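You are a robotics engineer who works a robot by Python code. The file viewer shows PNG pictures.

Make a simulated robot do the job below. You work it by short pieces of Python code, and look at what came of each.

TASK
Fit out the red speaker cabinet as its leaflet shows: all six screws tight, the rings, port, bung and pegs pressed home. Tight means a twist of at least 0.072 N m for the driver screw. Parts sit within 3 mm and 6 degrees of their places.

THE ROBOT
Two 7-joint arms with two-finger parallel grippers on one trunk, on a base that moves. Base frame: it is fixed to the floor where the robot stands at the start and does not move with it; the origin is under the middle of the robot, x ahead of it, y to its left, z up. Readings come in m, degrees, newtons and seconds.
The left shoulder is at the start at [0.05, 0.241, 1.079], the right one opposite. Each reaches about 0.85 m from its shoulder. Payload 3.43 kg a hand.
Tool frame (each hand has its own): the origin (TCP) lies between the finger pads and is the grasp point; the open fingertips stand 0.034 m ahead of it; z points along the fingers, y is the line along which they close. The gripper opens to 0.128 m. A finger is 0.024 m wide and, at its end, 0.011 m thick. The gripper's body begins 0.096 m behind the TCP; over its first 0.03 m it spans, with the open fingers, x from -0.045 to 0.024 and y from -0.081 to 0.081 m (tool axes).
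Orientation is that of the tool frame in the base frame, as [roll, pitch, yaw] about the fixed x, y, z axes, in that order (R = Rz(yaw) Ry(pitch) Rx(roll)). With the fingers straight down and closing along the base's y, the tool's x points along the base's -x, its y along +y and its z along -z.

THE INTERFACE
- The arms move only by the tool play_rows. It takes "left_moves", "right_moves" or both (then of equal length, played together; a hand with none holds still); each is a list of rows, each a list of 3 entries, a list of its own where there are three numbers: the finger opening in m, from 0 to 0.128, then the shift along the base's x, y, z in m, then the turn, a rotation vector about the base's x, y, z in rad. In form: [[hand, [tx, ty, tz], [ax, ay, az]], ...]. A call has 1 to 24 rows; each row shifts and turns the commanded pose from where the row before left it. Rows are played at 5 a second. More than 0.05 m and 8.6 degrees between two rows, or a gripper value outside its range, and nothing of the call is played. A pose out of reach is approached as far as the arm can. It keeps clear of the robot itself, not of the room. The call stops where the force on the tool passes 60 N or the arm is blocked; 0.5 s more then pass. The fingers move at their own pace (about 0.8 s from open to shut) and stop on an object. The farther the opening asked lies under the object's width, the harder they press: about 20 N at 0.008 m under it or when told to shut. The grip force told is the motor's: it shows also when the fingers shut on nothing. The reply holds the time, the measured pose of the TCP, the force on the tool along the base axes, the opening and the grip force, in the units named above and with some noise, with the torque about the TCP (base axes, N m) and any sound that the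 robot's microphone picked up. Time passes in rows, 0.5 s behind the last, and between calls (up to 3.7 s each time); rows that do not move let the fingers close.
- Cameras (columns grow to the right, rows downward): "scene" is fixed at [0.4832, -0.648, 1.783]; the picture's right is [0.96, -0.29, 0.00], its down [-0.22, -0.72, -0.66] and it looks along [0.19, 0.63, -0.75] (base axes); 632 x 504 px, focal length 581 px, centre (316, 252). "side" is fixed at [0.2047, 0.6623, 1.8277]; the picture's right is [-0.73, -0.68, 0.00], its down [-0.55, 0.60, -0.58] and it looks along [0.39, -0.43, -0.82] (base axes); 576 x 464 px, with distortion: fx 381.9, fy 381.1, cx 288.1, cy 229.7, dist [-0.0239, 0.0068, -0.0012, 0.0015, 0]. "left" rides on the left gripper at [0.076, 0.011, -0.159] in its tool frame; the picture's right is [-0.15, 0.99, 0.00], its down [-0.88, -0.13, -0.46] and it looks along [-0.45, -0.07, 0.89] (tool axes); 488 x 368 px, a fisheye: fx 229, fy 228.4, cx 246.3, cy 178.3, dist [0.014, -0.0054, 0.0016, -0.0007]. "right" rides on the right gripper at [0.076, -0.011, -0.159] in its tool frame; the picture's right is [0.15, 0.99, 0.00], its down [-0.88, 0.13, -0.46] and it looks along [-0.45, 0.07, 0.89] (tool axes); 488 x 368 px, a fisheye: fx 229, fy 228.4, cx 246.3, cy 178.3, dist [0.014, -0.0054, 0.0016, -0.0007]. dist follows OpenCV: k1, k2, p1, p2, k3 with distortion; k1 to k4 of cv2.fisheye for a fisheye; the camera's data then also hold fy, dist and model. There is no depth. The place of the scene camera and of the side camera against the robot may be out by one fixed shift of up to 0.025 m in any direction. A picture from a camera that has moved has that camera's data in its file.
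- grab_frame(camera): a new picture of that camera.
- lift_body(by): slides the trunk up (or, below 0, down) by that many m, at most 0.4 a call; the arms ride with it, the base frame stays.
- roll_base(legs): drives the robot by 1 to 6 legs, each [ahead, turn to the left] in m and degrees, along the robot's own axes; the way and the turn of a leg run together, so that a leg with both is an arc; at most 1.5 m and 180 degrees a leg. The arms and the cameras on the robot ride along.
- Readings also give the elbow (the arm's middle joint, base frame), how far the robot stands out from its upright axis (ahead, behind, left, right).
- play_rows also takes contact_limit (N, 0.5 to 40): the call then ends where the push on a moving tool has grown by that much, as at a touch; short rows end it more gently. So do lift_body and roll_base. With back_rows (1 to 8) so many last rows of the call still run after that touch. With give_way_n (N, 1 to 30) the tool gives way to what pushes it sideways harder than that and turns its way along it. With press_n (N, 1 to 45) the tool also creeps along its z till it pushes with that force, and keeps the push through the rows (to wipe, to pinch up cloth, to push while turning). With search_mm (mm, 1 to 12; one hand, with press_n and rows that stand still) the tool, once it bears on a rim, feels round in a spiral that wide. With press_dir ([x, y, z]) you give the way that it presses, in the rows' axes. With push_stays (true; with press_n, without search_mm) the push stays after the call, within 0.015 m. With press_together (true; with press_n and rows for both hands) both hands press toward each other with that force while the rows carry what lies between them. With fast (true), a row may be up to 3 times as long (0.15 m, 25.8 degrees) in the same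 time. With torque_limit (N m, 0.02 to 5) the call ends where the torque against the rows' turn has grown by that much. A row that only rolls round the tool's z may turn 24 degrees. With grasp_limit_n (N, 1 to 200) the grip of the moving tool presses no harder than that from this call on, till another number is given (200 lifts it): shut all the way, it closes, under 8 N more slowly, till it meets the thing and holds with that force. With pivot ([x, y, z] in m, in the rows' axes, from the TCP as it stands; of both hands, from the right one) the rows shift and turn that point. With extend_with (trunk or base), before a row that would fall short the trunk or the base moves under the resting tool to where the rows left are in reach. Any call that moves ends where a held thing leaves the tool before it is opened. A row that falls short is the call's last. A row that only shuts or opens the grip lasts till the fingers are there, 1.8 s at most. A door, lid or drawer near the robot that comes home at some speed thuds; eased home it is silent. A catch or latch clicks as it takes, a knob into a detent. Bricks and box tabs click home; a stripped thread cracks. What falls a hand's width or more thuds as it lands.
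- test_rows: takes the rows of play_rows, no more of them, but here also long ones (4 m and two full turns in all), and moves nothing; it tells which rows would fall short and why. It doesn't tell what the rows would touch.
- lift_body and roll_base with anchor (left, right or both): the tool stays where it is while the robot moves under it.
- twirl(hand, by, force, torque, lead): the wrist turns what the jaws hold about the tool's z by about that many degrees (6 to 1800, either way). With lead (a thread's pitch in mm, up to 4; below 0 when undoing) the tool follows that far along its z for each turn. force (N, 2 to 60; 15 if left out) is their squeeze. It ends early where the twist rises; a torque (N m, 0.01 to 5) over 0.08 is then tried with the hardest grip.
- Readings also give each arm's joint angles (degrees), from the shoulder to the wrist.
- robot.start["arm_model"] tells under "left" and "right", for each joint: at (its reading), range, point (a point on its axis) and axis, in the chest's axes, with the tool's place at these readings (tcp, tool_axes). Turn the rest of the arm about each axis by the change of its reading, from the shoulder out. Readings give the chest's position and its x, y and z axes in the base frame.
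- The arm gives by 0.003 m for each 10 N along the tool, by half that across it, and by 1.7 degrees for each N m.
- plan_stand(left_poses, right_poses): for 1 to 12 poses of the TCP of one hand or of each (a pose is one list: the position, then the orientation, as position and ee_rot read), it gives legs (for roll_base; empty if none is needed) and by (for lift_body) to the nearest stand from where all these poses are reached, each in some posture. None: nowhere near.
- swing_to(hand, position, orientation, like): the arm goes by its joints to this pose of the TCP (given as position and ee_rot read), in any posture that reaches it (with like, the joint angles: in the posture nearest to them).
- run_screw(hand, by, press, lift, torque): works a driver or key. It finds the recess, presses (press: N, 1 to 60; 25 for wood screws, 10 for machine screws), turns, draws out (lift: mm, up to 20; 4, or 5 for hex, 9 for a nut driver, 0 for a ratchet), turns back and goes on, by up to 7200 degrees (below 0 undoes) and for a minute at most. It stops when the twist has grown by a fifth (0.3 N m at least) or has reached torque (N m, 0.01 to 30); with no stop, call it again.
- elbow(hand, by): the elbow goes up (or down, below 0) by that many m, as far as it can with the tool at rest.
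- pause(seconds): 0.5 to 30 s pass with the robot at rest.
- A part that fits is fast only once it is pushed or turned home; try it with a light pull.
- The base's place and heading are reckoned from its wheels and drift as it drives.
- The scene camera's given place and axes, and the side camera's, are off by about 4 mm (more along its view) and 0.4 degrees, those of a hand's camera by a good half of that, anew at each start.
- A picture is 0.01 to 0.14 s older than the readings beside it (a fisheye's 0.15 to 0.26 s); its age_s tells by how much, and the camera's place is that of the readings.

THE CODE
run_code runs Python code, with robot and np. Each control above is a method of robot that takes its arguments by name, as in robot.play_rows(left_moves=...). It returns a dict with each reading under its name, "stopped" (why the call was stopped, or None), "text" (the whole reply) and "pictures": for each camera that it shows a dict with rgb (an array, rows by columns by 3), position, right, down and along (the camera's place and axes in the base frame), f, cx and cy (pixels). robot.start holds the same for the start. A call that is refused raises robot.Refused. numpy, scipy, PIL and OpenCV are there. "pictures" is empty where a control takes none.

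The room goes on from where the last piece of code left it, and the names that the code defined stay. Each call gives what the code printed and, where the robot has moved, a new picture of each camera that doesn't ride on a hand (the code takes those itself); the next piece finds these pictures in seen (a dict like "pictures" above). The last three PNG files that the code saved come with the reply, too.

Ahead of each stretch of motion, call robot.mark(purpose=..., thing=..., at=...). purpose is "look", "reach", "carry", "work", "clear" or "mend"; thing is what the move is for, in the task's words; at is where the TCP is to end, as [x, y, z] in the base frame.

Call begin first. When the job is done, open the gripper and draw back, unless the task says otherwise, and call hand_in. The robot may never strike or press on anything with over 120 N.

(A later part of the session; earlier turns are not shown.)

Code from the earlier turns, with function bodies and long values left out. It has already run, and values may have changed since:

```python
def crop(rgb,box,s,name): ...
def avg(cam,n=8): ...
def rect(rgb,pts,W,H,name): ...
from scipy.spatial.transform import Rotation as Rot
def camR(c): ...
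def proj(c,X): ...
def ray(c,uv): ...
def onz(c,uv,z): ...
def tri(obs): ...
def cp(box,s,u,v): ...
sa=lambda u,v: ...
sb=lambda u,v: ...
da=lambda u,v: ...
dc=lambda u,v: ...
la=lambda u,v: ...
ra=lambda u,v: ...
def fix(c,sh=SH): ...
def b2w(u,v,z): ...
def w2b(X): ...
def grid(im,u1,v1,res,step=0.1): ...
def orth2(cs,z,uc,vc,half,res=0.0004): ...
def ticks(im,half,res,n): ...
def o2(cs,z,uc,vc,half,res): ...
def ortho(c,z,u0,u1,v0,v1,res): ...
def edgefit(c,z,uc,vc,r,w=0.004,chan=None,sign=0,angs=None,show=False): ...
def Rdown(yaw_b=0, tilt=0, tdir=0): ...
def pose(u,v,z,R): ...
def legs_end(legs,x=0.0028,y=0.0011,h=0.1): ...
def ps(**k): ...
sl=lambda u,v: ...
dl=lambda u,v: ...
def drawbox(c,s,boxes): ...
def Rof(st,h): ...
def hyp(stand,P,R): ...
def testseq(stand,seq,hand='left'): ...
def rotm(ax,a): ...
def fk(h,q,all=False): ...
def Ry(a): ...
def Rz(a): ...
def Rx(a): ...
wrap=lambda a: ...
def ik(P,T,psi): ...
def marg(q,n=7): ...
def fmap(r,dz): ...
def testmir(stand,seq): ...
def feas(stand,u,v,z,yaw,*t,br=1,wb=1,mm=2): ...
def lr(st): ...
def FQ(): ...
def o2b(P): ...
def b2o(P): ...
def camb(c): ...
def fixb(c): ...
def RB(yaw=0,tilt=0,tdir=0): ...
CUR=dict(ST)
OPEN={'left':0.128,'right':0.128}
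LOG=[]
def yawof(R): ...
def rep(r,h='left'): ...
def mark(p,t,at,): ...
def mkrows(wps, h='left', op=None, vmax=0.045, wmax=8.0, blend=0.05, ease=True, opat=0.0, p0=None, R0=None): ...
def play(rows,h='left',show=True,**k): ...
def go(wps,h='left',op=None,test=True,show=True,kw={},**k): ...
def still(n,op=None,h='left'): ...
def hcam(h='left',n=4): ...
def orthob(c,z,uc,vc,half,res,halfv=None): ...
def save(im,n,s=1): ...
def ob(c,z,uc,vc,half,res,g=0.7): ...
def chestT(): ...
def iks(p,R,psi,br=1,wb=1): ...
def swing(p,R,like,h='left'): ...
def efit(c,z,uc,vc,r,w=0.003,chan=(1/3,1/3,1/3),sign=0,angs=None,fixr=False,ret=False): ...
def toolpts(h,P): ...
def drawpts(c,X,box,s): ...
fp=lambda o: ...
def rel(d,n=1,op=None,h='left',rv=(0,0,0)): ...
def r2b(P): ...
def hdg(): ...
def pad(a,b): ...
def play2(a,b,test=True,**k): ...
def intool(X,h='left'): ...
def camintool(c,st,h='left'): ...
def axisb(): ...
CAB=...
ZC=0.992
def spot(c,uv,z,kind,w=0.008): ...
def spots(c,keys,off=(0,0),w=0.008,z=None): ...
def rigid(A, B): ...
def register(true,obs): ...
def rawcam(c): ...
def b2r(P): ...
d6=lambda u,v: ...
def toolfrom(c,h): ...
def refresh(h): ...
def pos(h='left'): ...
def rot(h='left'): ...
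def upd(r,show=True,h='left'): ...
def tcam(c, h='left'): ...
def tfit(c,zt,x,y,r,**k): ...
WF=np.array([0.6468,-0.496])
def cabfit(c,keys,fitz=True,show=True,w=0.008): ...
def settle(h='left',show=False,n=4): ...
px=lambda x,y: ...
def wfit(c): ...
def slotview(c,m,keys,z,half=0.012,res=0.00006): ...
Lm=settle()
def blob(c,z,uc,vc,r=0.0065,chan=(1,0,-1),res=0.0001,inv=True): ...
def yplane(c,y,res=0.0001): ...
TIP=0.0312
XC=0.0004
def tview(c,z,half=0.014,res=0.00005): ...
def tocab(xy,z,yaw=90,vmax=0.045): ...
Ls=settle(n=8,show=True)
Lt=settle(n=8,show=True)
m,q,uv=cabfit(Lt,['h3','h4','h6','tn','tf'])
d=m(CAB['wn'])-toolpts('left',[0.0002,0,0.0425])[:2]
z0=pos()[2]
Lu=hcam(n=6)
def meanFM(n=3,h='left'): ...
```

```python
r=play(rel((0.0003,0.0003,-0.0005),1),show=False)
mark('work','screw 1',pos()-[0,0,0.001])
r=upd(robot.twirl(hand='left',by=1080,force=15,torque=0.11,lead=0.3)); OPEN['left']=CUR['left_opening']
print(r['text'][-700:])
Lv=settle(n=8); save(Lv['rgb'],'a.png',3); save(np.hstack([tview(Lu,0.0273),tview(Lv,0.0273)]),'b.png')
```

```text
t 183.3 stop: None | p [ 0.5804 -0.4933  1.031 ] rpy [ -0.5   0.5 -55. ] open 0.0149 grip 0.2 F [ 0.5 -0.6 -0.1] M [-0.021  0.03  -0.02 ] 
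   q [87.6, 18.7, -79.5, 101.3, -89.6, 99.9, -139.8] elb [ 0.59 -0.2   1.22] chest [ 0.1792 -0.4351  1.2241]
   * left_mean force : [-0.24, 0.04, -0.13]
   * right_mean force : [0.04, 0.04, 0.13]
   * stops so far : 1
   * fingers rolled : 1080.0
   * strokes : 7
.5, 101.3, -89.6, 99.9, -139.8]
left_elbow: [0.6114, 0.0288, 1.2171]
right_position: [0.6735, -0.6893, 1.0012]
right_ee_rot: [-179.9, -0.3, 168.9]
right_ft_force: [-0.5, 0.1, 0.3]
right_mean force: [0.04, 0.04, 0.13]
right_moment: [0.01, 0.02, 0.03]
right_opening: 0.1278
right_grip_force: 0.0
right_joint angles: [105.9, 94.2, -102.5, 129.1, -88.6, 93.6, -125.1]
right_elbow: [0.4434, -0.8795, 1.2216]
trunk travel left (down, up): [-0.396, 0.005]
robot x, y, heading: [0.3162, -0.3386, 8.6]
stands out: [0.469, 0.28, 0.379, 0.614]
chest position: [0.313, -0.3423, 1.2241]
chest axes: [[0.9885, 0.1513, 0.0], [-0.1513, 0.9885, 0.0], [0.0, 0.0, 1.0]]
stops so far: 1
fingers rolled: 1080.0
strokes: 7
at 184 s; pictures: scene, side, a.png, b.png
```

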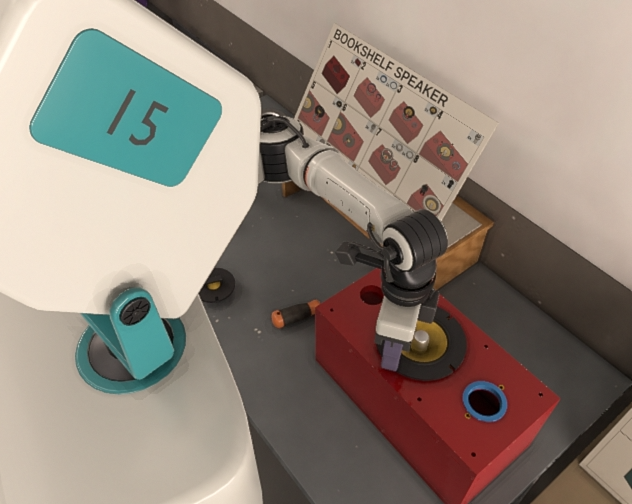

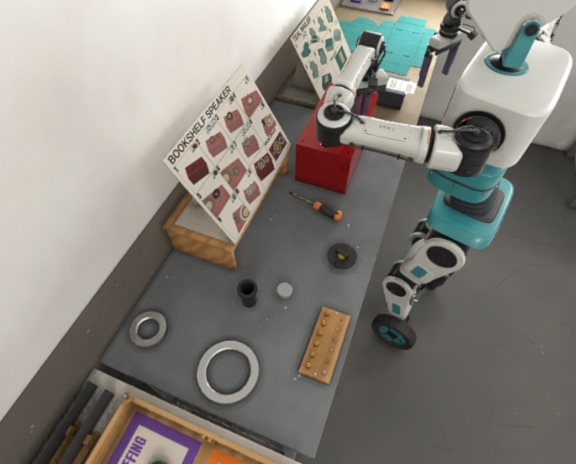

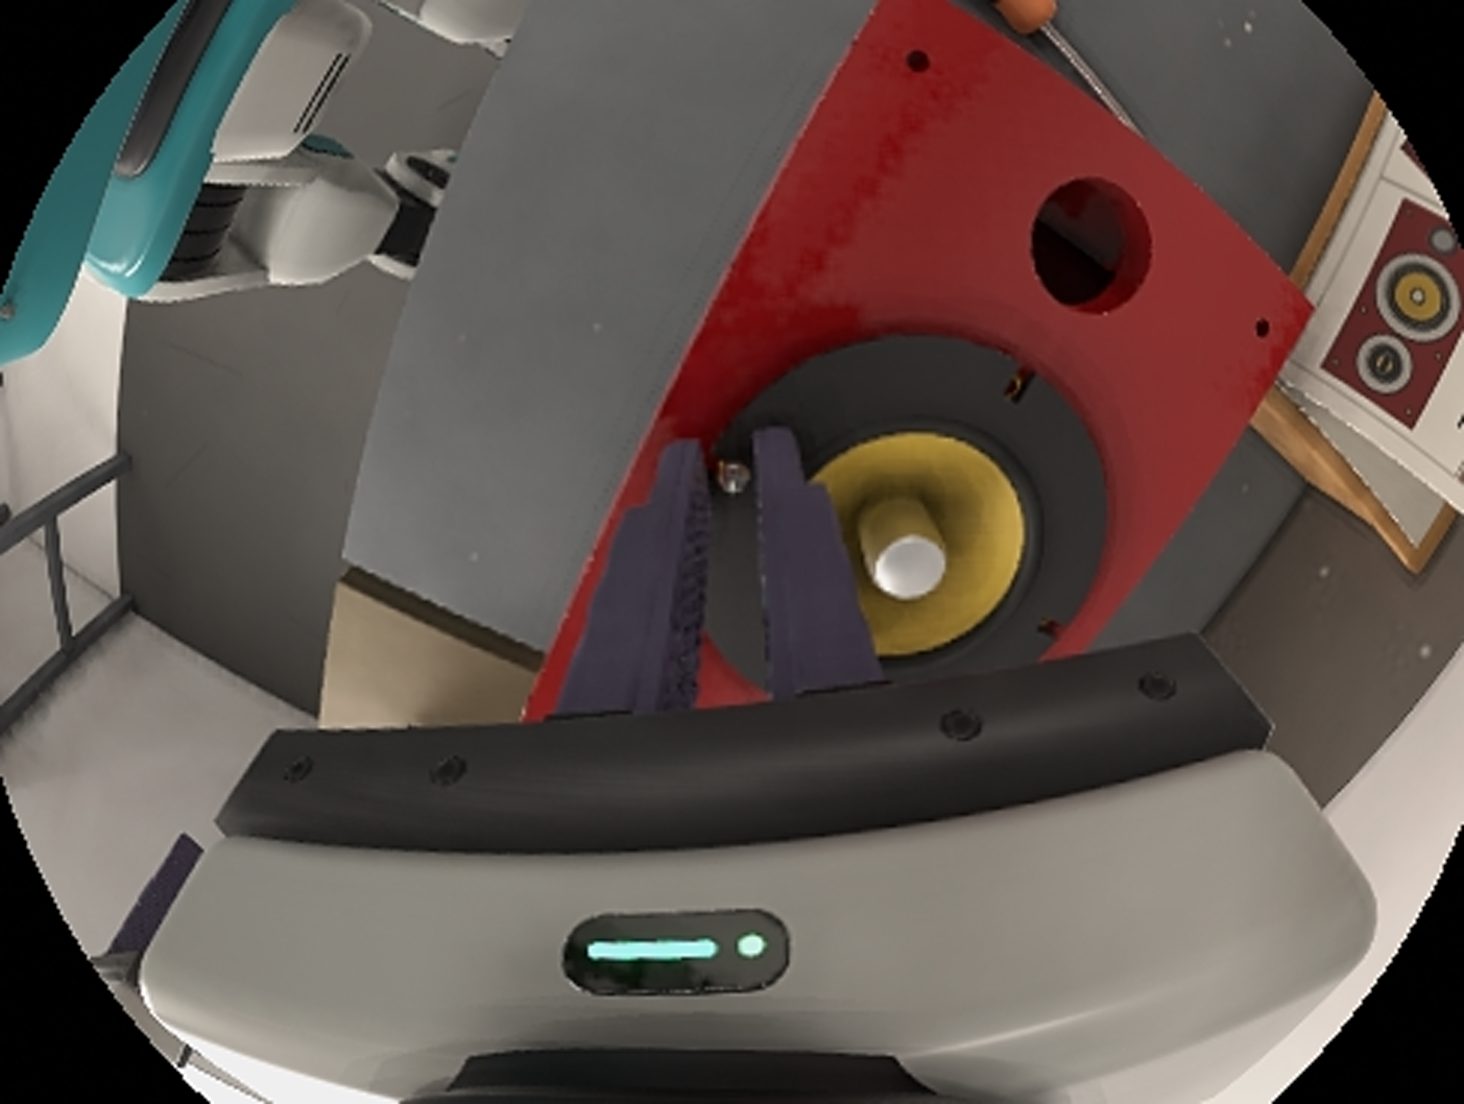

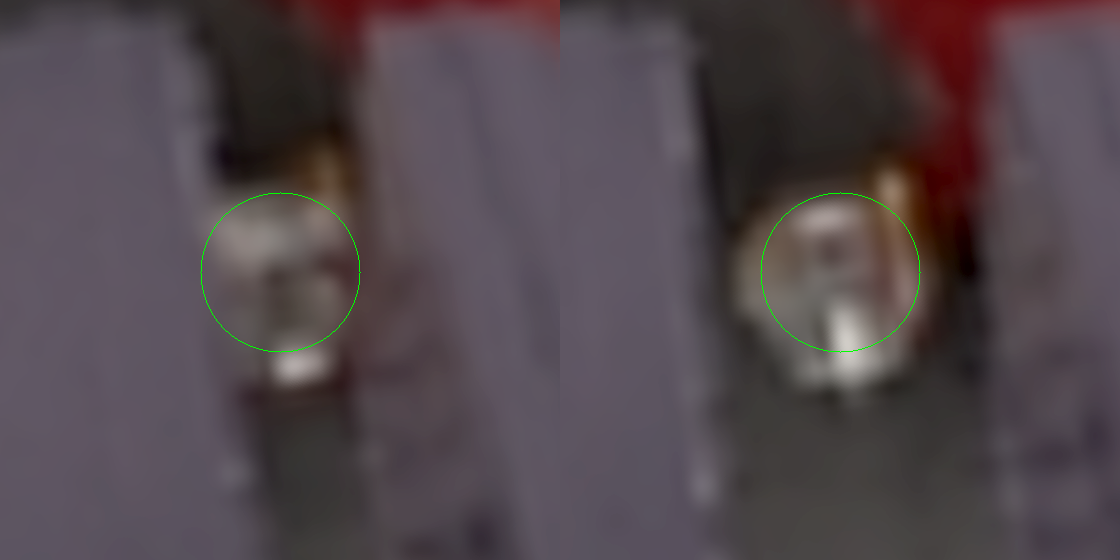

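```python
def flangefit(c,C=None,r=0.0722,angs=None,z0=0.9975):
    C=WF if C is None else C
    out=[efit(c,z,*C,r,chan=(1,-1,0),sign=1,angs=angs,w=0.006) for z in (z0-.002,z0+.002)]
    t=(r-out[0][2])/(out[1][2]-out[0][2]); return out[0][:2]*(1-t)+out[1][:2]*t,z0-.002+.004*t,out[0][3:]
def conefit(c,z0=0.996):
    out=[efit(c,z,*WF,0.0418,chan=(1,0,-1),sign=-1,w=0.005) for z in (z0-.002,z0+.002)]
    t=(0.0418-out[0][2])/(out[1][2]-out[0][2]); return out[0][:2]*(1-t)+out[1][:2]*t,z0-.002+.004*t,out[0][3:]
for c in (Lm,Lt,Lu,Lv):
    p=toolfrom(c,'left')[0]; C,z,e=conefit(c); print(p,C,z,e,'tip over cone rim',p[2]-TIP-z)
r=upd(robot.twirl(hand='left',by=1440,force=15,torque=0.11,lead=0.3)); OPEN['left']=CUR['left_opening']
Lw=settle(n=8); save(np.hstack([tview(Lv,0.0273),tview(Lw,0.0273)]),'b.png')
p=toolfrom(Lw,'left')[0]; C,z,e=conefit(Lw); print(p,C,z,e,'tip over cone rim',p[2]-TIP-z)
```

```text
[ 0.6448 -0.4962  1.0528] [ 0.6457 -0.4959] 0.9945020903633724 [ 0.0991 85.    ] tip over cone rim 0.027069287607218606
[ 0.5857 -0.496   1.0323] [ 0.6495 -0.4953] 0.9944362649422775 [ 0.0515 83.    ] tip over cone rim 0.006637220510844033
[ 0.5818 -0.4941  1.0318] [ 0.6463 -0.4991] 0.9937796028193062 [ 0.1269 86.    ] tip over cone rim 0.0067705643120656855
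[ 0.5805 -0.4933  1.031 ] [ 0.6451 -0.4955] 0.9928000425506879 [ 0.1081 86.    ] tip over cone rim 0.007020077445367479
t 244.0 stop: None | p [ 0.585  -0.497   1.0336] rpy [ 0.1  1.2 45. ] open 0.0156 grip 0.1 F [0.1 0.4 0.5] M [ 0.009 -0.004 -0.02 ] 
   q [87.0, 19.2, -78.8, 101.6, -90.0, 99.7, -40.1] elb [ 0.59 -0.19  1.21] chest [ 0.1792 -0.4351  1.2241]
   * left_mean force : [-0.16, -0.08, 0.01]
   * right_mean force : [-0.04, 0.28, -0.01]
   * stops so far : 1
   * fingers rolled : 800.0
   * strokes : 7
[ 0.5852 -0.497   1.0336] [ 0.6489 -0.4974] 0.9959035986245566 [ 0.1394 87.    ] tip over cone rim 0.0065023115816358334
at 245 s; pictures: scene, side, b.png
```

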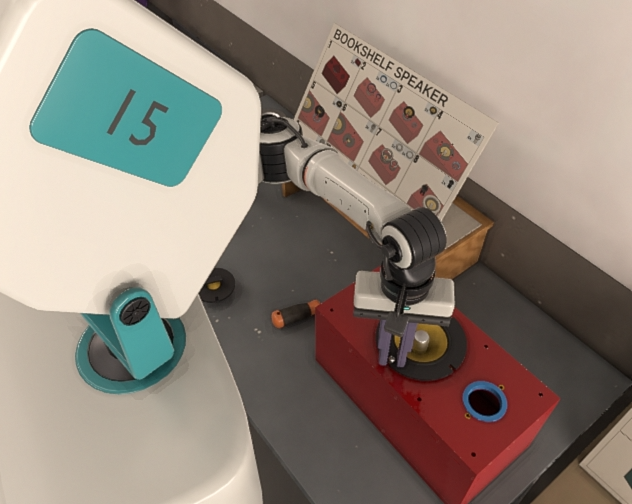

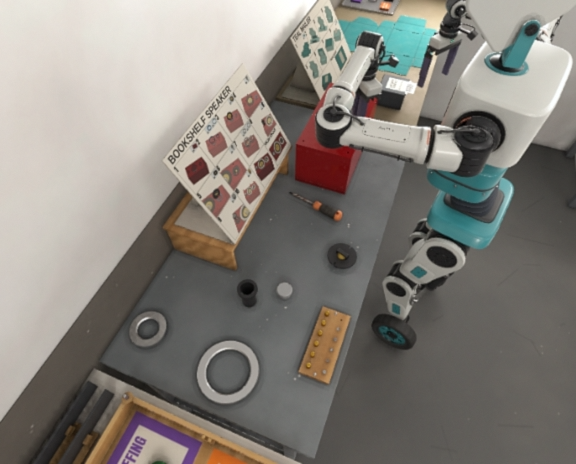

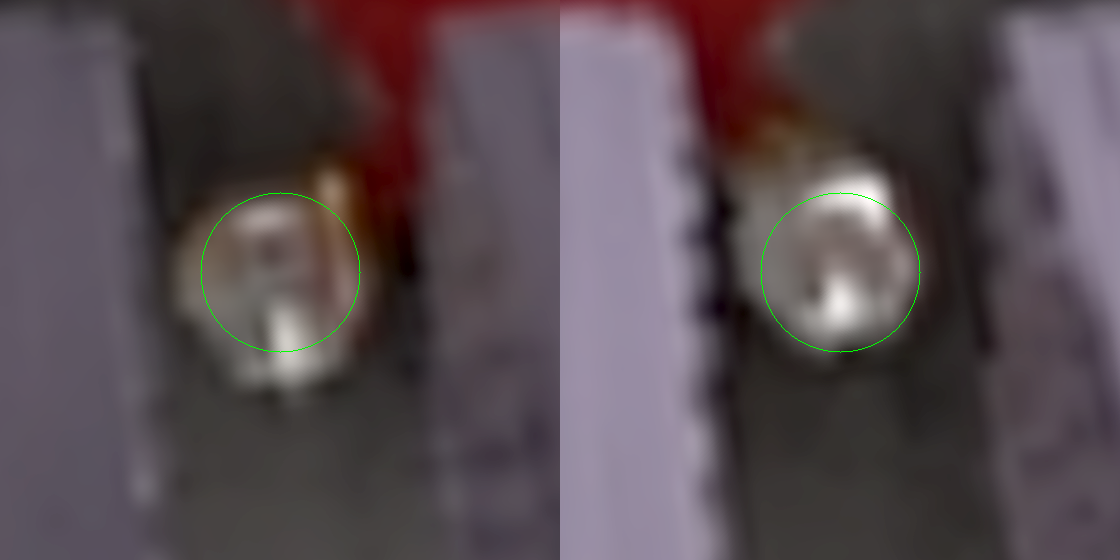

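```python
print([l for l in LOG if 'fingers rolled' in l][-1]['text'])
Sn=fixb(avg('scene',10)); c=proj(Sn,[*CAB['wn'],1.0])[0].astype(int)
box=(c[0]-16,c[1]-16,c[0]+16,c[1]+16)
save(drawpts(Sn,[[*CAB['wn'],ZC+dz] for dz in (0,0.005,0.010,0.015)],box,28),'c.png')
m,q,uv=cabfit(Lw,['h3','h5','h1','tn']); print(pos()[2]-TIP-ZC-q[3]); save(Lw['rgb'],'a.png',3)
```

```text
time: 244.0
left_position: [0.7112, -0.2507, 1.0332]
left_ee_rot: [180.0, -1.2, -113.7]
left_ft_force: [0.0, 0.4, 0.5]
left_mean force: [-0.16, -0.08, 0.01]
left_moment: [0.01, 0.0, -0.02]
left_opening: 0.0156
left_grip_force: 0.1
left_joint angles: [87.0, 19.2, -78.8, 101.6, -90.0, 99.7, -40.1]
left_elbow: [0.6089, 0.0313, 1.2129]
right_position: [0.6735, -0.6893, 1.0012]
right_ee_rot: [-179.9, -0.3, 168.9]
right_ft_force: [-0.4, 0.2, -0.7]
right_mean force: [-0.04, 0.28, -0.01]
right_moment: [0.03, 0.0, 0.01]
right_opening: 0.1278
right_grip_force: 0.1
right_joint angles: [105.9, 94.2, -102.5, 129.1, -88.6, 93.6, -125.1]
right_elbow: [0.4434, -0.8795, 1.2216]
trunk travel left (down, up): [-0.396, 0.005]
robot x, y, heading: [0.3162, -0.3386, 8.6]
stands out: [0.476, 0.28, 0.382, 0.614]
chest position: [0.313, -0.3423, 1.2241]
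chest axes: [[0.9885, 0.1513, 0.0], [-0.1513, 0.9885, 0.0], [0.0, 0.0, 1.0]]
stops so far: 1
fingers rolled: 800.0
strokes: 7
cab du,dv mm [ 1.32 -1.7 ] deg -0.155 dz 1.34 {'h3': [0.04, 0.01], 'h5': [0.16, -0.21], 'h1': [-0.02, -0.08], 'tn': [-0.32, 0.67]}
0.009062667637160278
at 245 s; pictures: c.png, a.png
```

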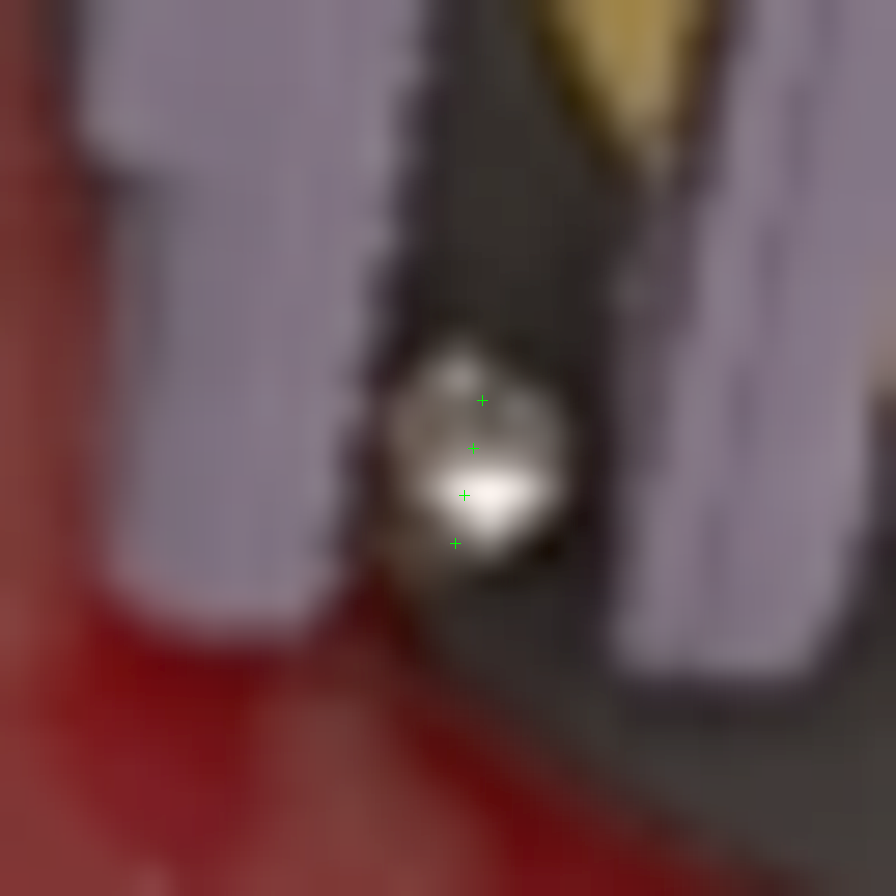

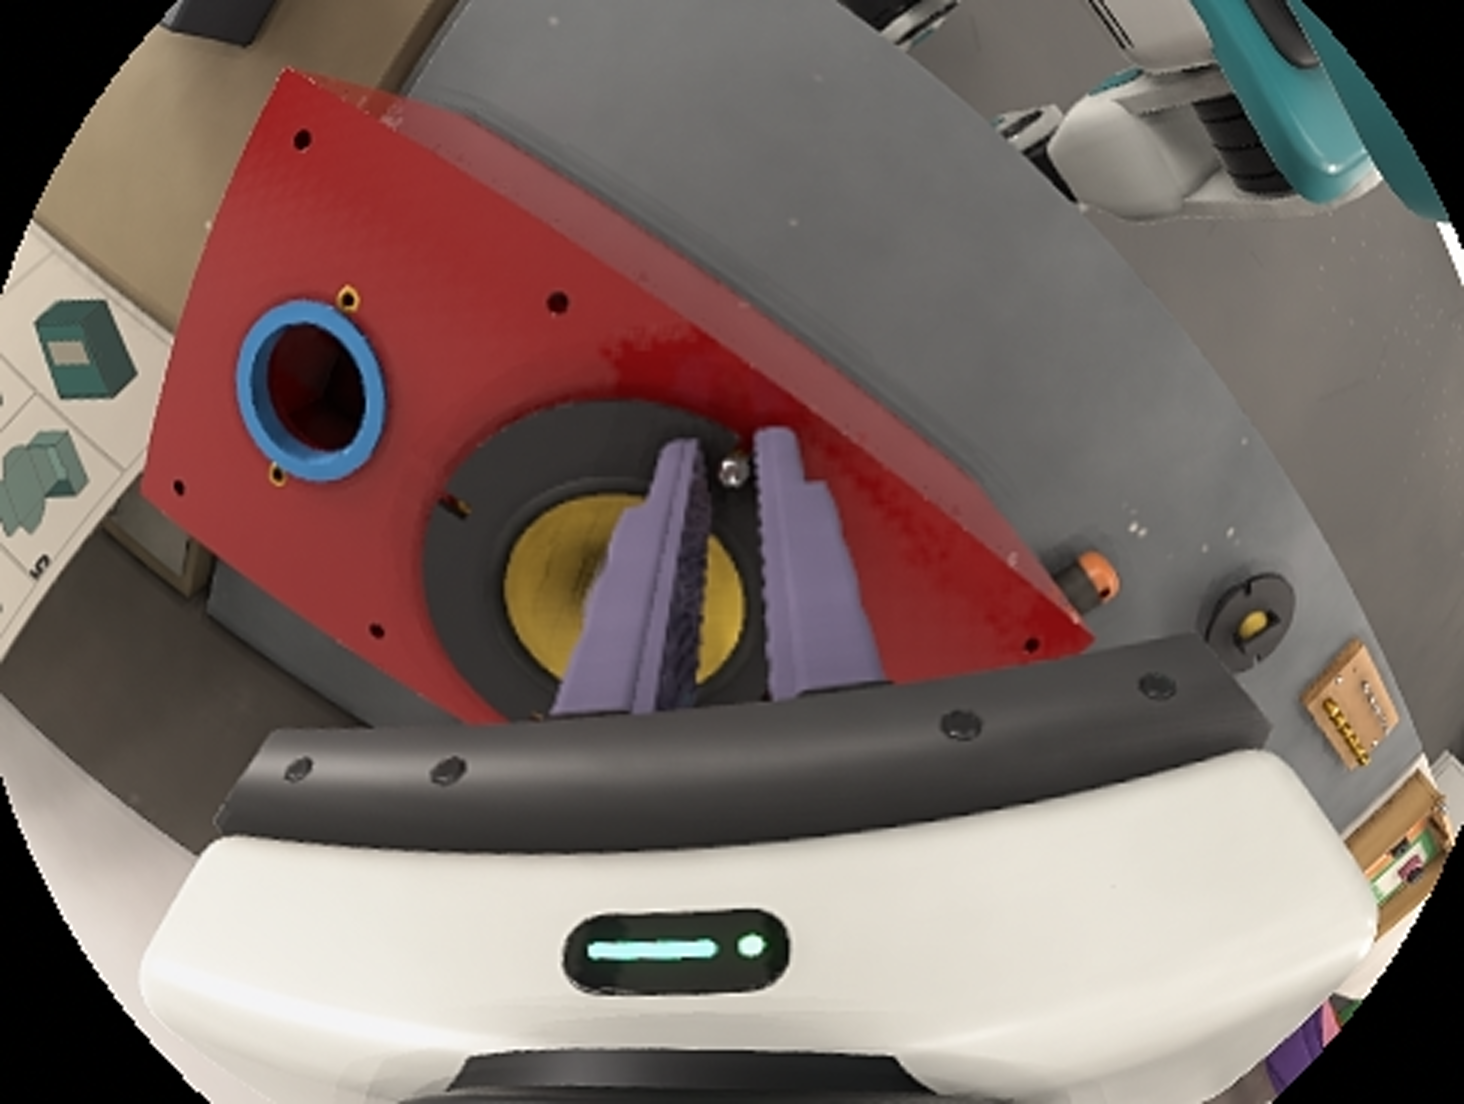

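```python
def levelrv(h='left'):
    z=rot(h).apply([0,0,1]); return np.degrees(np.cross(z,[0,0,-1]))
tgt=np.array([*m(CAB['wn']),0]); tip=toolpts('left',[XC,0,0.031]); d=tgt-tip; d[2]=0; rv=levelrv(); print(d,rv)
dT=d+(tip-pos())-Rot.from_rotvec(np.radians(rv)).apply(tip-pos())
mark('work','screw 1',pos()-[0,0,0.003])
r=play(rel(dT,1,op=0.015,rv=rv)+rel((0,0,-0.006),10),contact_limit=2)
Lx=settle(n=8,show=True); m,q,uv=cabfit(Lx,['h3','h5','h1','h4']); print('tips over baffle',pos()[2]-TIP-ZC-q[3],m(CAB['wn'])-toolpts('left',[XC,0,0.031])[:2])
save(np.hstack([tview(Lw,0.0273),tview(Lx,0.0273)]),'b.png')
```

```text
[0.0003 0.0001 0.    ] [ 0.7801 -0.8613  0.    ]
t 246.2 stop: stopped in row 6 (left hand): the force on the tool changed by as much as was asked; the commanded pose now lies on the row's line, as far along as the tool got | p [ 0.5855 -0.4965  1.0321] rpy [ 0.2  0.1 45. ] open 0.0156 grip 0.1 F [ 0.3 -0.6  0.7] M [ 0.03  -0.033  0.03 ] 
   q [87.3, 18.7, -79.2, 101.6, -90.4, 100.2, -39.7] elb [ 0.59 -0.2   1.21] chest [ 0.1792 -0.4351  1.2241]
   * left joints allow a turn about the tool's z of : [130.0, -210.0]
   * stops so far : 1
   * stopped in row 6 (left hand) : the force on the tool changed by as much as was asked; the commanded pose now lies on the row's line, as far along as the tool got
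t 246.7 stop: None | p [ 0.5855 -0.4965  1.0321] rpy [ 0.2  0.1 45. ] open 0.0156 grip 0.0 F [ 0.8 -0.1 -0.2] M [-0.037  0.015  0.02 ] 
   q [87.3, 18.7, -79.2, 101.6, -90.4, 100.2, -39.7] elb [ 0.59 -0.2   1.21] chest [ 0.1792 -0.4351  1.2241]
   * left_mean force : [0.46, -0.17, 0.06]
   * right_mean force : [-0.35, 0.39, -0.16]
   * stops so far : 1
cab du,dv mm [ 1.64 -1.38] deg -0.162 dz 0.74 {'h3': [0.03, 0.0], 'h5': [-0.07, -0.09], 'h1': [-0.1, -0.01], 'h4': [0.11, 0.07]}
tips over baffle 0.008163806388494729 [-0.0001 -0.0005]
at 247 s; pictures: scene, side, b.png
```

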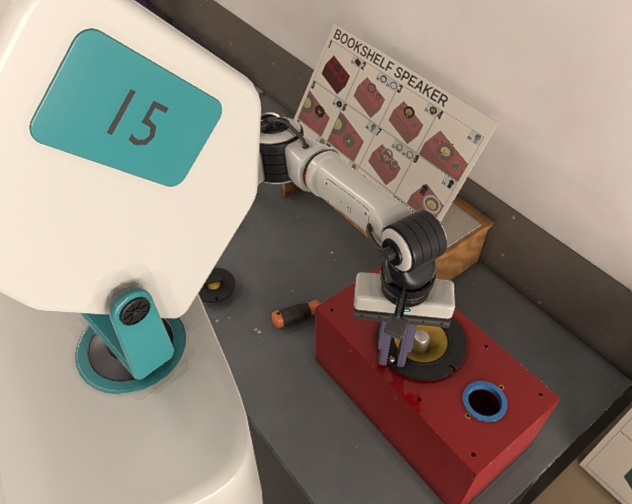

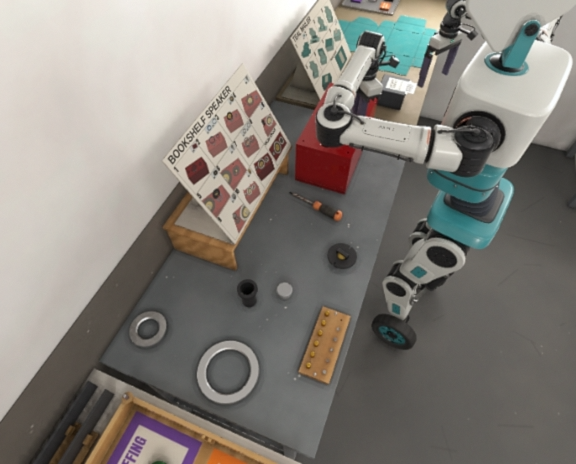

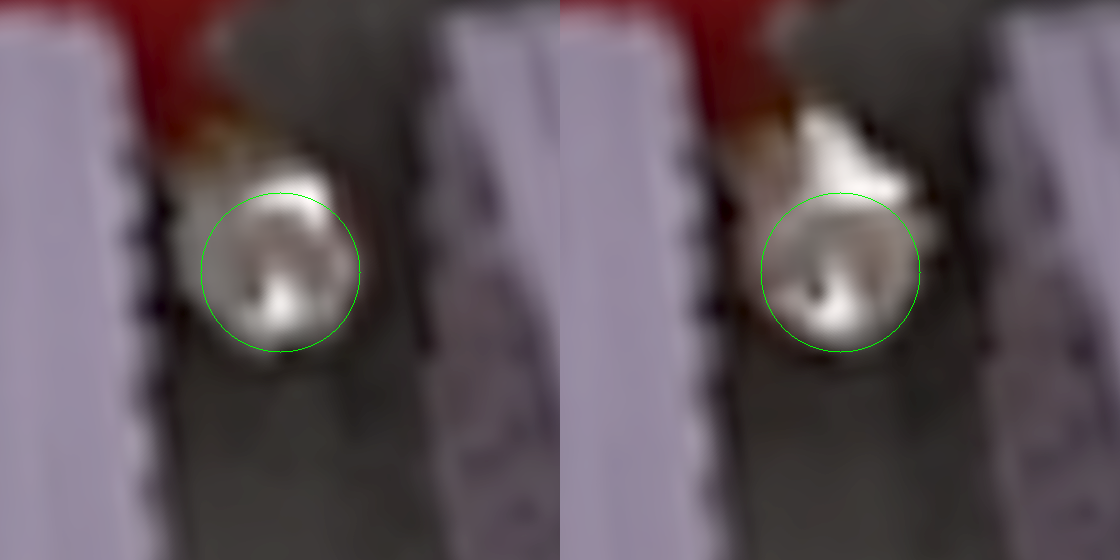

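```python
mark('work','screw 1',pos())
r=play(rel((0,-0.0003,0.0005),1)+still(2,op=0.0),grasp_limit_n=200)
r=play(rel((0,0,0.003),5),contact_limit=4)
meanFM(1); Ly=hcam(n=8); m,q,uv=cabfit(Ly,['h3','h5','h1','h4']); print('tips over baffle',pos()[2]-TIP-ZC-q[3],CUR['left_opening'])
save(np.hstack([tview(Lx,0.0273),tview(Ly,0.0273)]),'b.png')
```

```text
t 247.9 stop: None | p [ 0.5843 -0.4966  1.0317] rpy [ 0.2  0.2 45. ] open 0.0077 grip 20.1 F [0.1 0.4 0.6] M [-0.019  0.007  0.09 ] 
   q [87.4, 18.7, -79.2, 101.5, -90.3, 100.3, -39.7] elb [ 0.59 -0.2   1.21] chest [ 0.1792 -0.4351  1.2241]
   * left_mean force : [-0.01, -0.05, 0.06]
   * right_mean force : [0.38, -0.33, -0.4]
   * left joints allow a turn about the tool's z of : [130.0, -210.0]
   * stops so far : 1
t 249.4 stop: stopped in row 5 (left hand): the force on the tool changed by as much as was asked; the commanded pose now lies on the row's line, as far along as the tool got | p [ 0.5843 -0.4967  1.0317] rpy [ 0.2  0.2 45. ] open 0.0077 grip 20.0 F [-0.3  1.   0.9] M [ 0.05  -0.009  0.   ] 
   q [87.4, 18.7, -79.2, 101.5, -90.3, 100.3, -39.7] elb [ 0.59 -0.2   1.21] chest [ 0.1792 -0.4351  1.2242]
   * left joints allow a turn about the tool's z of : [130.0, -210.0]
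   * stops so far : 1
   * stopped in row 5 (left hand) : the force on the tool changed by as much as was asked; the commanded pose now lies on the row's line, as far along as the tool got
F [ 0.45  0.23 -0.29] M [0.013 0.006 0.03 ] Mz [0.03]
cab du,dv mm [ 0.27 -1.65] deg -0.143 dz -0.54 {'h3': [-0.06, -0.02], 'h5': [0.03, -0.04], 'h1': [-0.03, 0.01], 'h4': [0.07, 0.06]}
tips over baffle 0.009103393452142144 0.0077
at 250 s; pictures: scene, side, b.png
```

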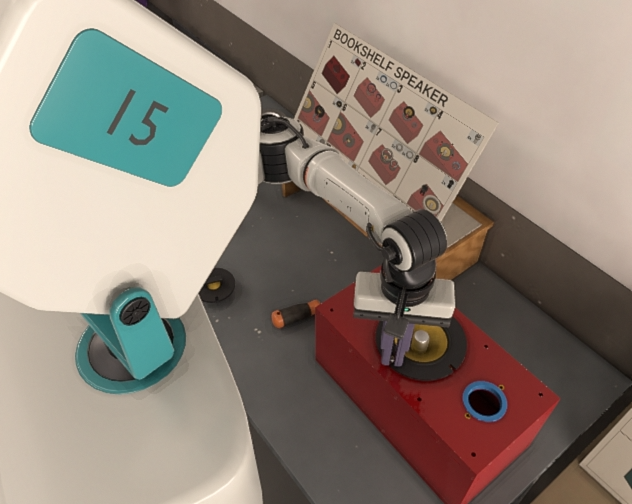

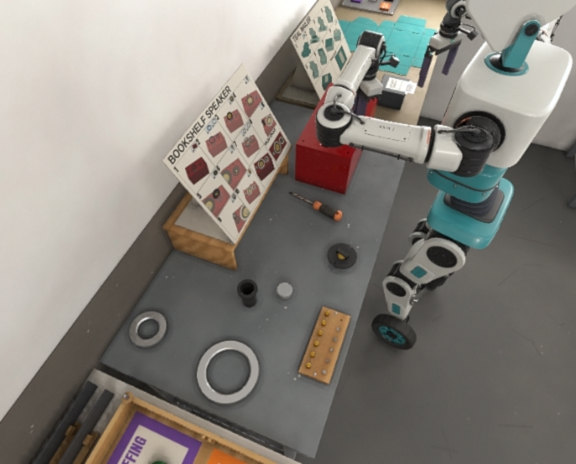

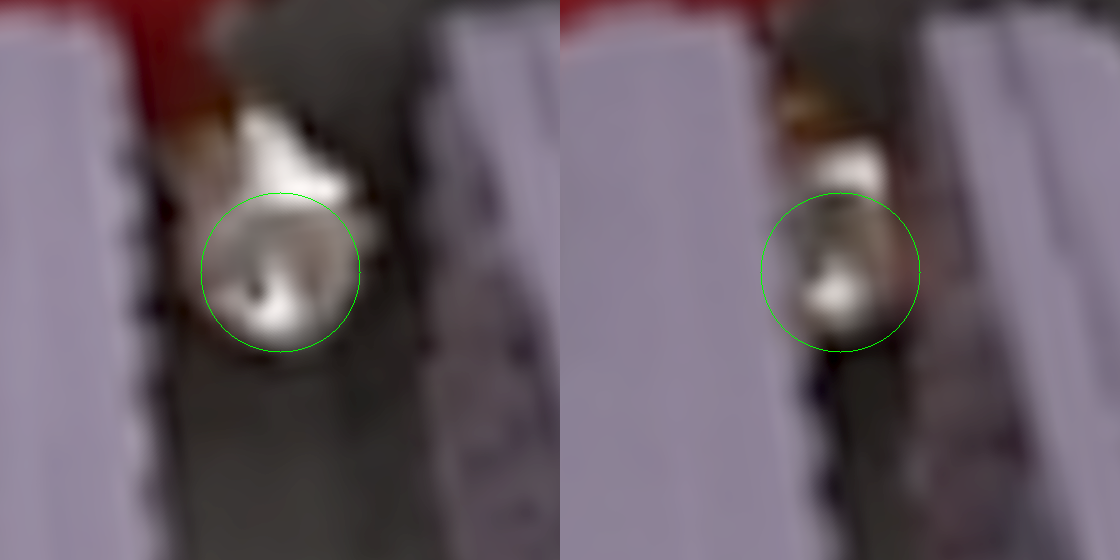

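```python
def torack(xy,z,yaw=90):
    p=pos(); y0=yawof(rot())[2]; y0=y0+360 if y0<-110 else y0
    f=lambda t:RB(y0+(yaw-y0)*t)
    return [((p[0],p[1],1.075),None),((0.63,-0.30,1.075),f(.35)),((0.62,-0.05,0.98),f(.7)),((xy[0]+0.01,xy[1]-0.005,0.935),f(1)),((xy[0],xy[1],z),f(1))]
SCV=[0.1068+0.03*i for i in range(6)]
def screw_at(c,v,ztool=None):
    return blob(c,0.8428,0.4355,v)
mark('clear','screw 1',pos()+[0,0,0.01])
r=play(still(1,op=0.016)+rel((0,0,0.008),1,op=0.016),show=False)
mark('reach','screw 2',(0.4355,SCV[1],0.884))
r=go(torack((0.4355,SCV[1]+XC),0.884),op=0.02,blend=0.06)
Lz=settle(n=8); s=screw_at(Lz,SCV[1]); print(s,intool([s[0],s[1],0.8428])); crop(Lz['rgb'],(190,90,300,200),10,'a.png')
```

```text
t 255.4 stop: None | p [0.4358 0.1383 0.8836] rpy [ 0.2  0.1 89.8] open 0.0197 grip 0.1 F [-0.4  0.4 -0.1] M [0.035 0.008 0.   ] 
   q [79.1, 127.6, -106.1, 106.6, -90.5, 64.5, -99.4] elb [0.17 0.07 1.25] chest [ 0.1795 -0.4369  1.2221]
   * left joints allow a turn about the tool's z of : [70.0, -270.0]
   * stops so far : 1
[0.4352 0.1365 0.0044] [0.0018 0.0007 0.0406]
at 256 s; pictures: scene, side, a.png
```

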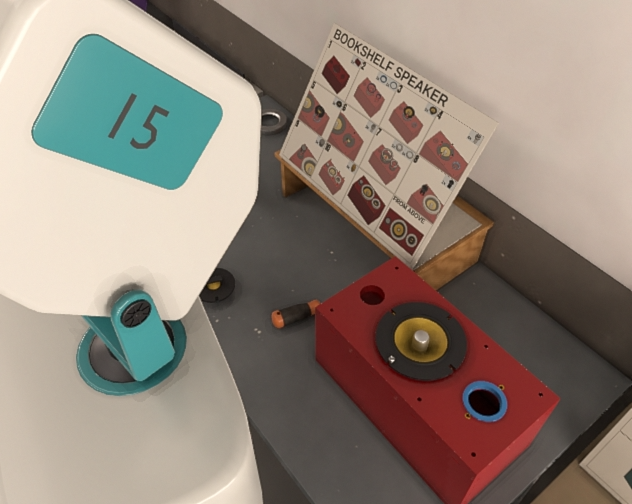

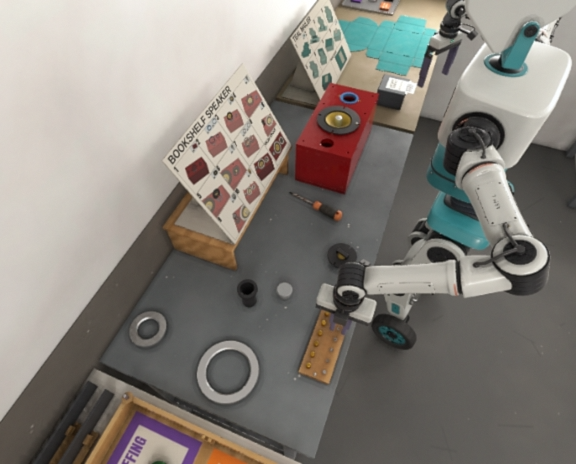

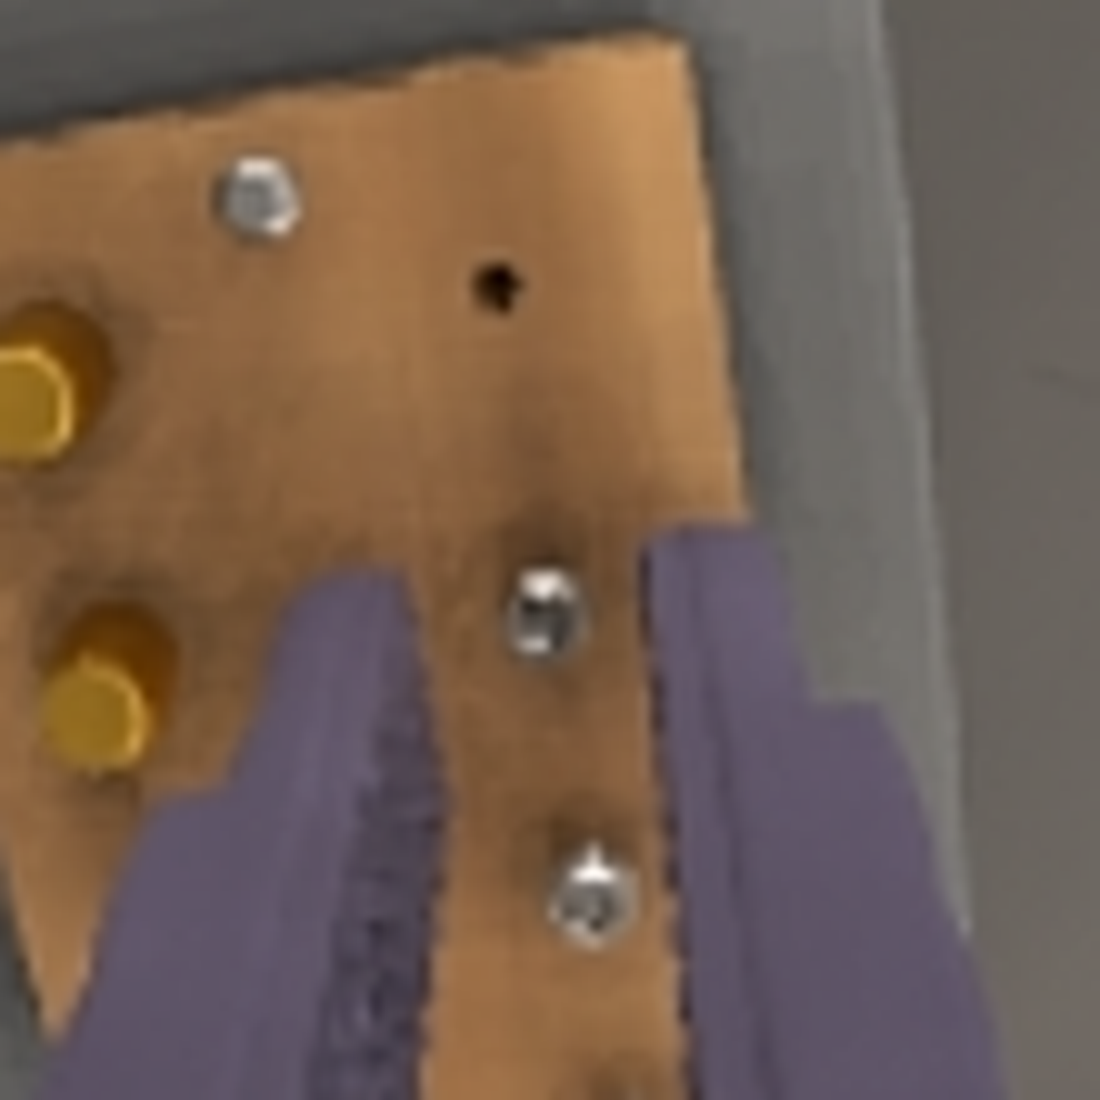

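```python
def darkspot(c,z,uv,w=0.007):
    return spot(c,uv,z,'h',w)
hh=darkspot(Lz,0.8365,(0.4355,0.107)); print(hh,[ (z,blob(Lz,z,0.4355,SCV[1])[1]-hh[1]) for z in (0.841,0.843,0.845)])
def grip_screw(v,zg=0.8718,name='screw'):
    c=hcam(n=8); s=screw_at(c,v); d=np.array([s[0],s[1]+XC,zg])-pos()
    mark('reach',name,(s[0],s[1],zg))
    r=play(rel((d[0],d[1],d[2]*.6),2)+rel((0,0,d[2]*.4),2),show=False,contact_limit=3)
    c=settle(n=8); s=screw_at(c,v); t=intool([s[0],s[1],0.8428]); print('at',pos(),'screw in tool',t,'stop',r['stopped'])
    d=rot().apply([t[0]-XC,t[1],0]); d[2]=0
    rows=rel(d,1) if np.hypot(*d[:2])>0.0006 else []
    r=play(rows+still(2,op=0.0),grasp_limit_n=200)
    return c
c0=grip_screw(SCV[1],name='screw 2')
c1=hcam(n=8); save(np.hstack([tview(c0,0.029),tview(c1,0.029)]),'b.png')
```

```text
[0.4351 0.1062] [(0.841, np.float64(0.030936785063458053)), (0.843, np.float64(0.030211626121268195)), (0.845, np.float64(0.029487220676182438))]
at [0.4371 0.1365 0.8726] screw in tool [-0.0006  0.0004  0.0298] stop None
t 258.6 stop: None | p [0.4364 0.138  0.8734] rpy [ 0.1  0.1 89.9] open 0.008 grip 19.4 F [-1.  -0.1  0.6] M [-0.048 -0.013 -0.02 ] 
   q [79.2, 126.7, -108.2, 105.9, -91.0, 62.5, -99.0] elb [0.17 0.08 1.25] chest [ 0.1795 -0.4368  1.2221]
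   * left_mean force : [0.38, 0.24, 0.4]
   * right_mean force : [0.47, -0.14, -0.05]
   * left joints allow a turn about the tool's z of : [70.0, -270.0]
   * stops so far : 1
at 259 s; pictures: scene, side, b.png
```

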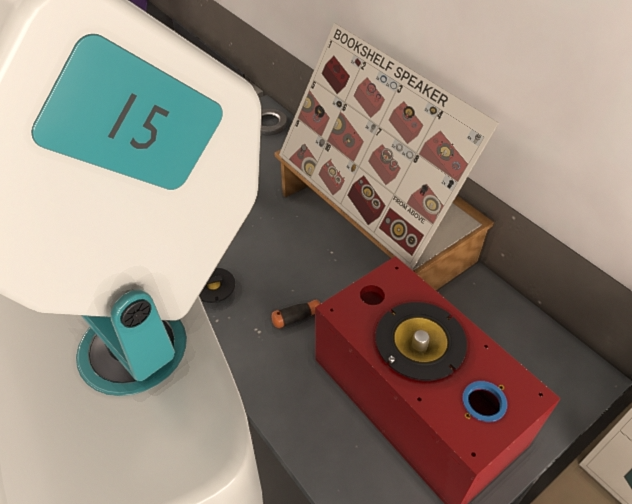

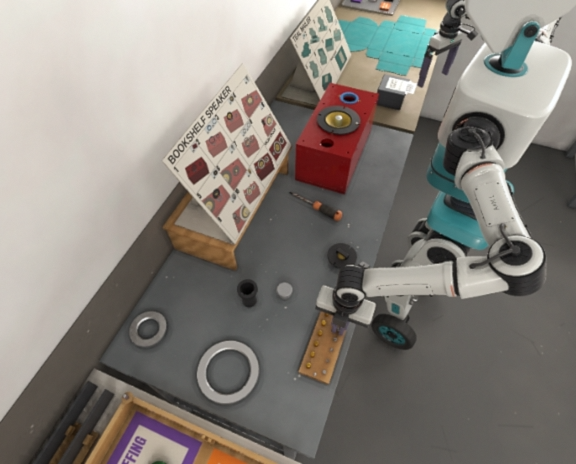

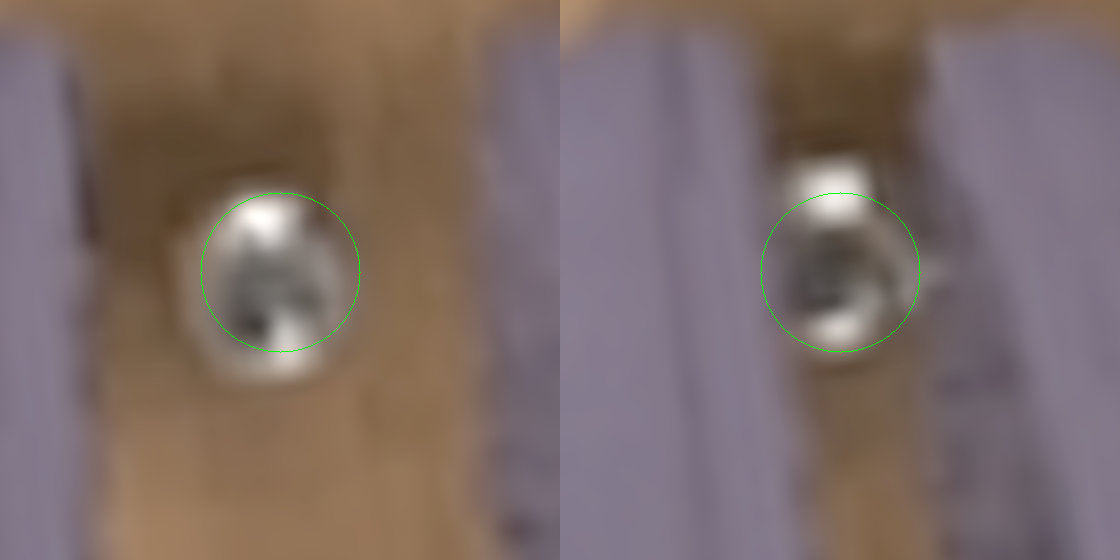

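```python
def tocab(xy,z,yaw=90):
    p=pos(); y0=yawof(rot())[2]; f=lambda t:RB(y0+(yaw-y0)*t)
    return [((p[0],p[1],0.93),None),((0.62,-0.05,0.985),f(.25)),((0.63,-0.27,1.09),f(.55)),((xy[0],xy[1],1.085),f(1)),((xy[0],xy[1],z),f(1))]
def yawoff(yaw):   # where things appear for this hand yaw (camera mount error)
    return np.array([0.0012,-0.002])+Rz(np.radians(yaw))[:2,:2]@np.array([-0.002,-0.0003])+np.array([0,0.002])
def carry_screw(key,yaw,name,z=1.052):
    xy=np.array(CAB[key])+{90:(0.003,-0.0005),180:(0.003,0.002),0:(-0.001,0)}.get(yaw,(0.002,0.002))
    mark('carry',name,(*xy,z))
    r=play(rel((0,0,0.02),4),show=False,contact_limit=5)
    if r['stopped']: rep(r); return
    r=go(tocab(xy,z,yaw),blend=0.06)
    return settle(n=8)
c2=carry_screw('wf',180,'screw 2'); save(c2['rgb'],'a.png',3); save(np.hstack([tview(c1,0.029),tview(c2,0.029)]),'b.png')
```

```text
t 264.3 stop: None | p [ 0.711  -0.4894  1.051 ] rpy [  -0.1    0.1 -179.5] open 0.008 grip 20.0 F [-0.2 -0.8  0.6] M [ 0.006 -0.013 -0.01 ] 
   q [94.5, 14.9, -84.9, 72.3, -87.8, 97.6, 70.9] elb [ 0.59 -0.22  1.25] chest [ 0.1794 -0.4358  1.2239]
   * left joints allow a turn about the tool's z of : [240.0, -100.0]
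   * stops so far : 1
at 265 s; pictures: scene, side, a.png, b.png
```

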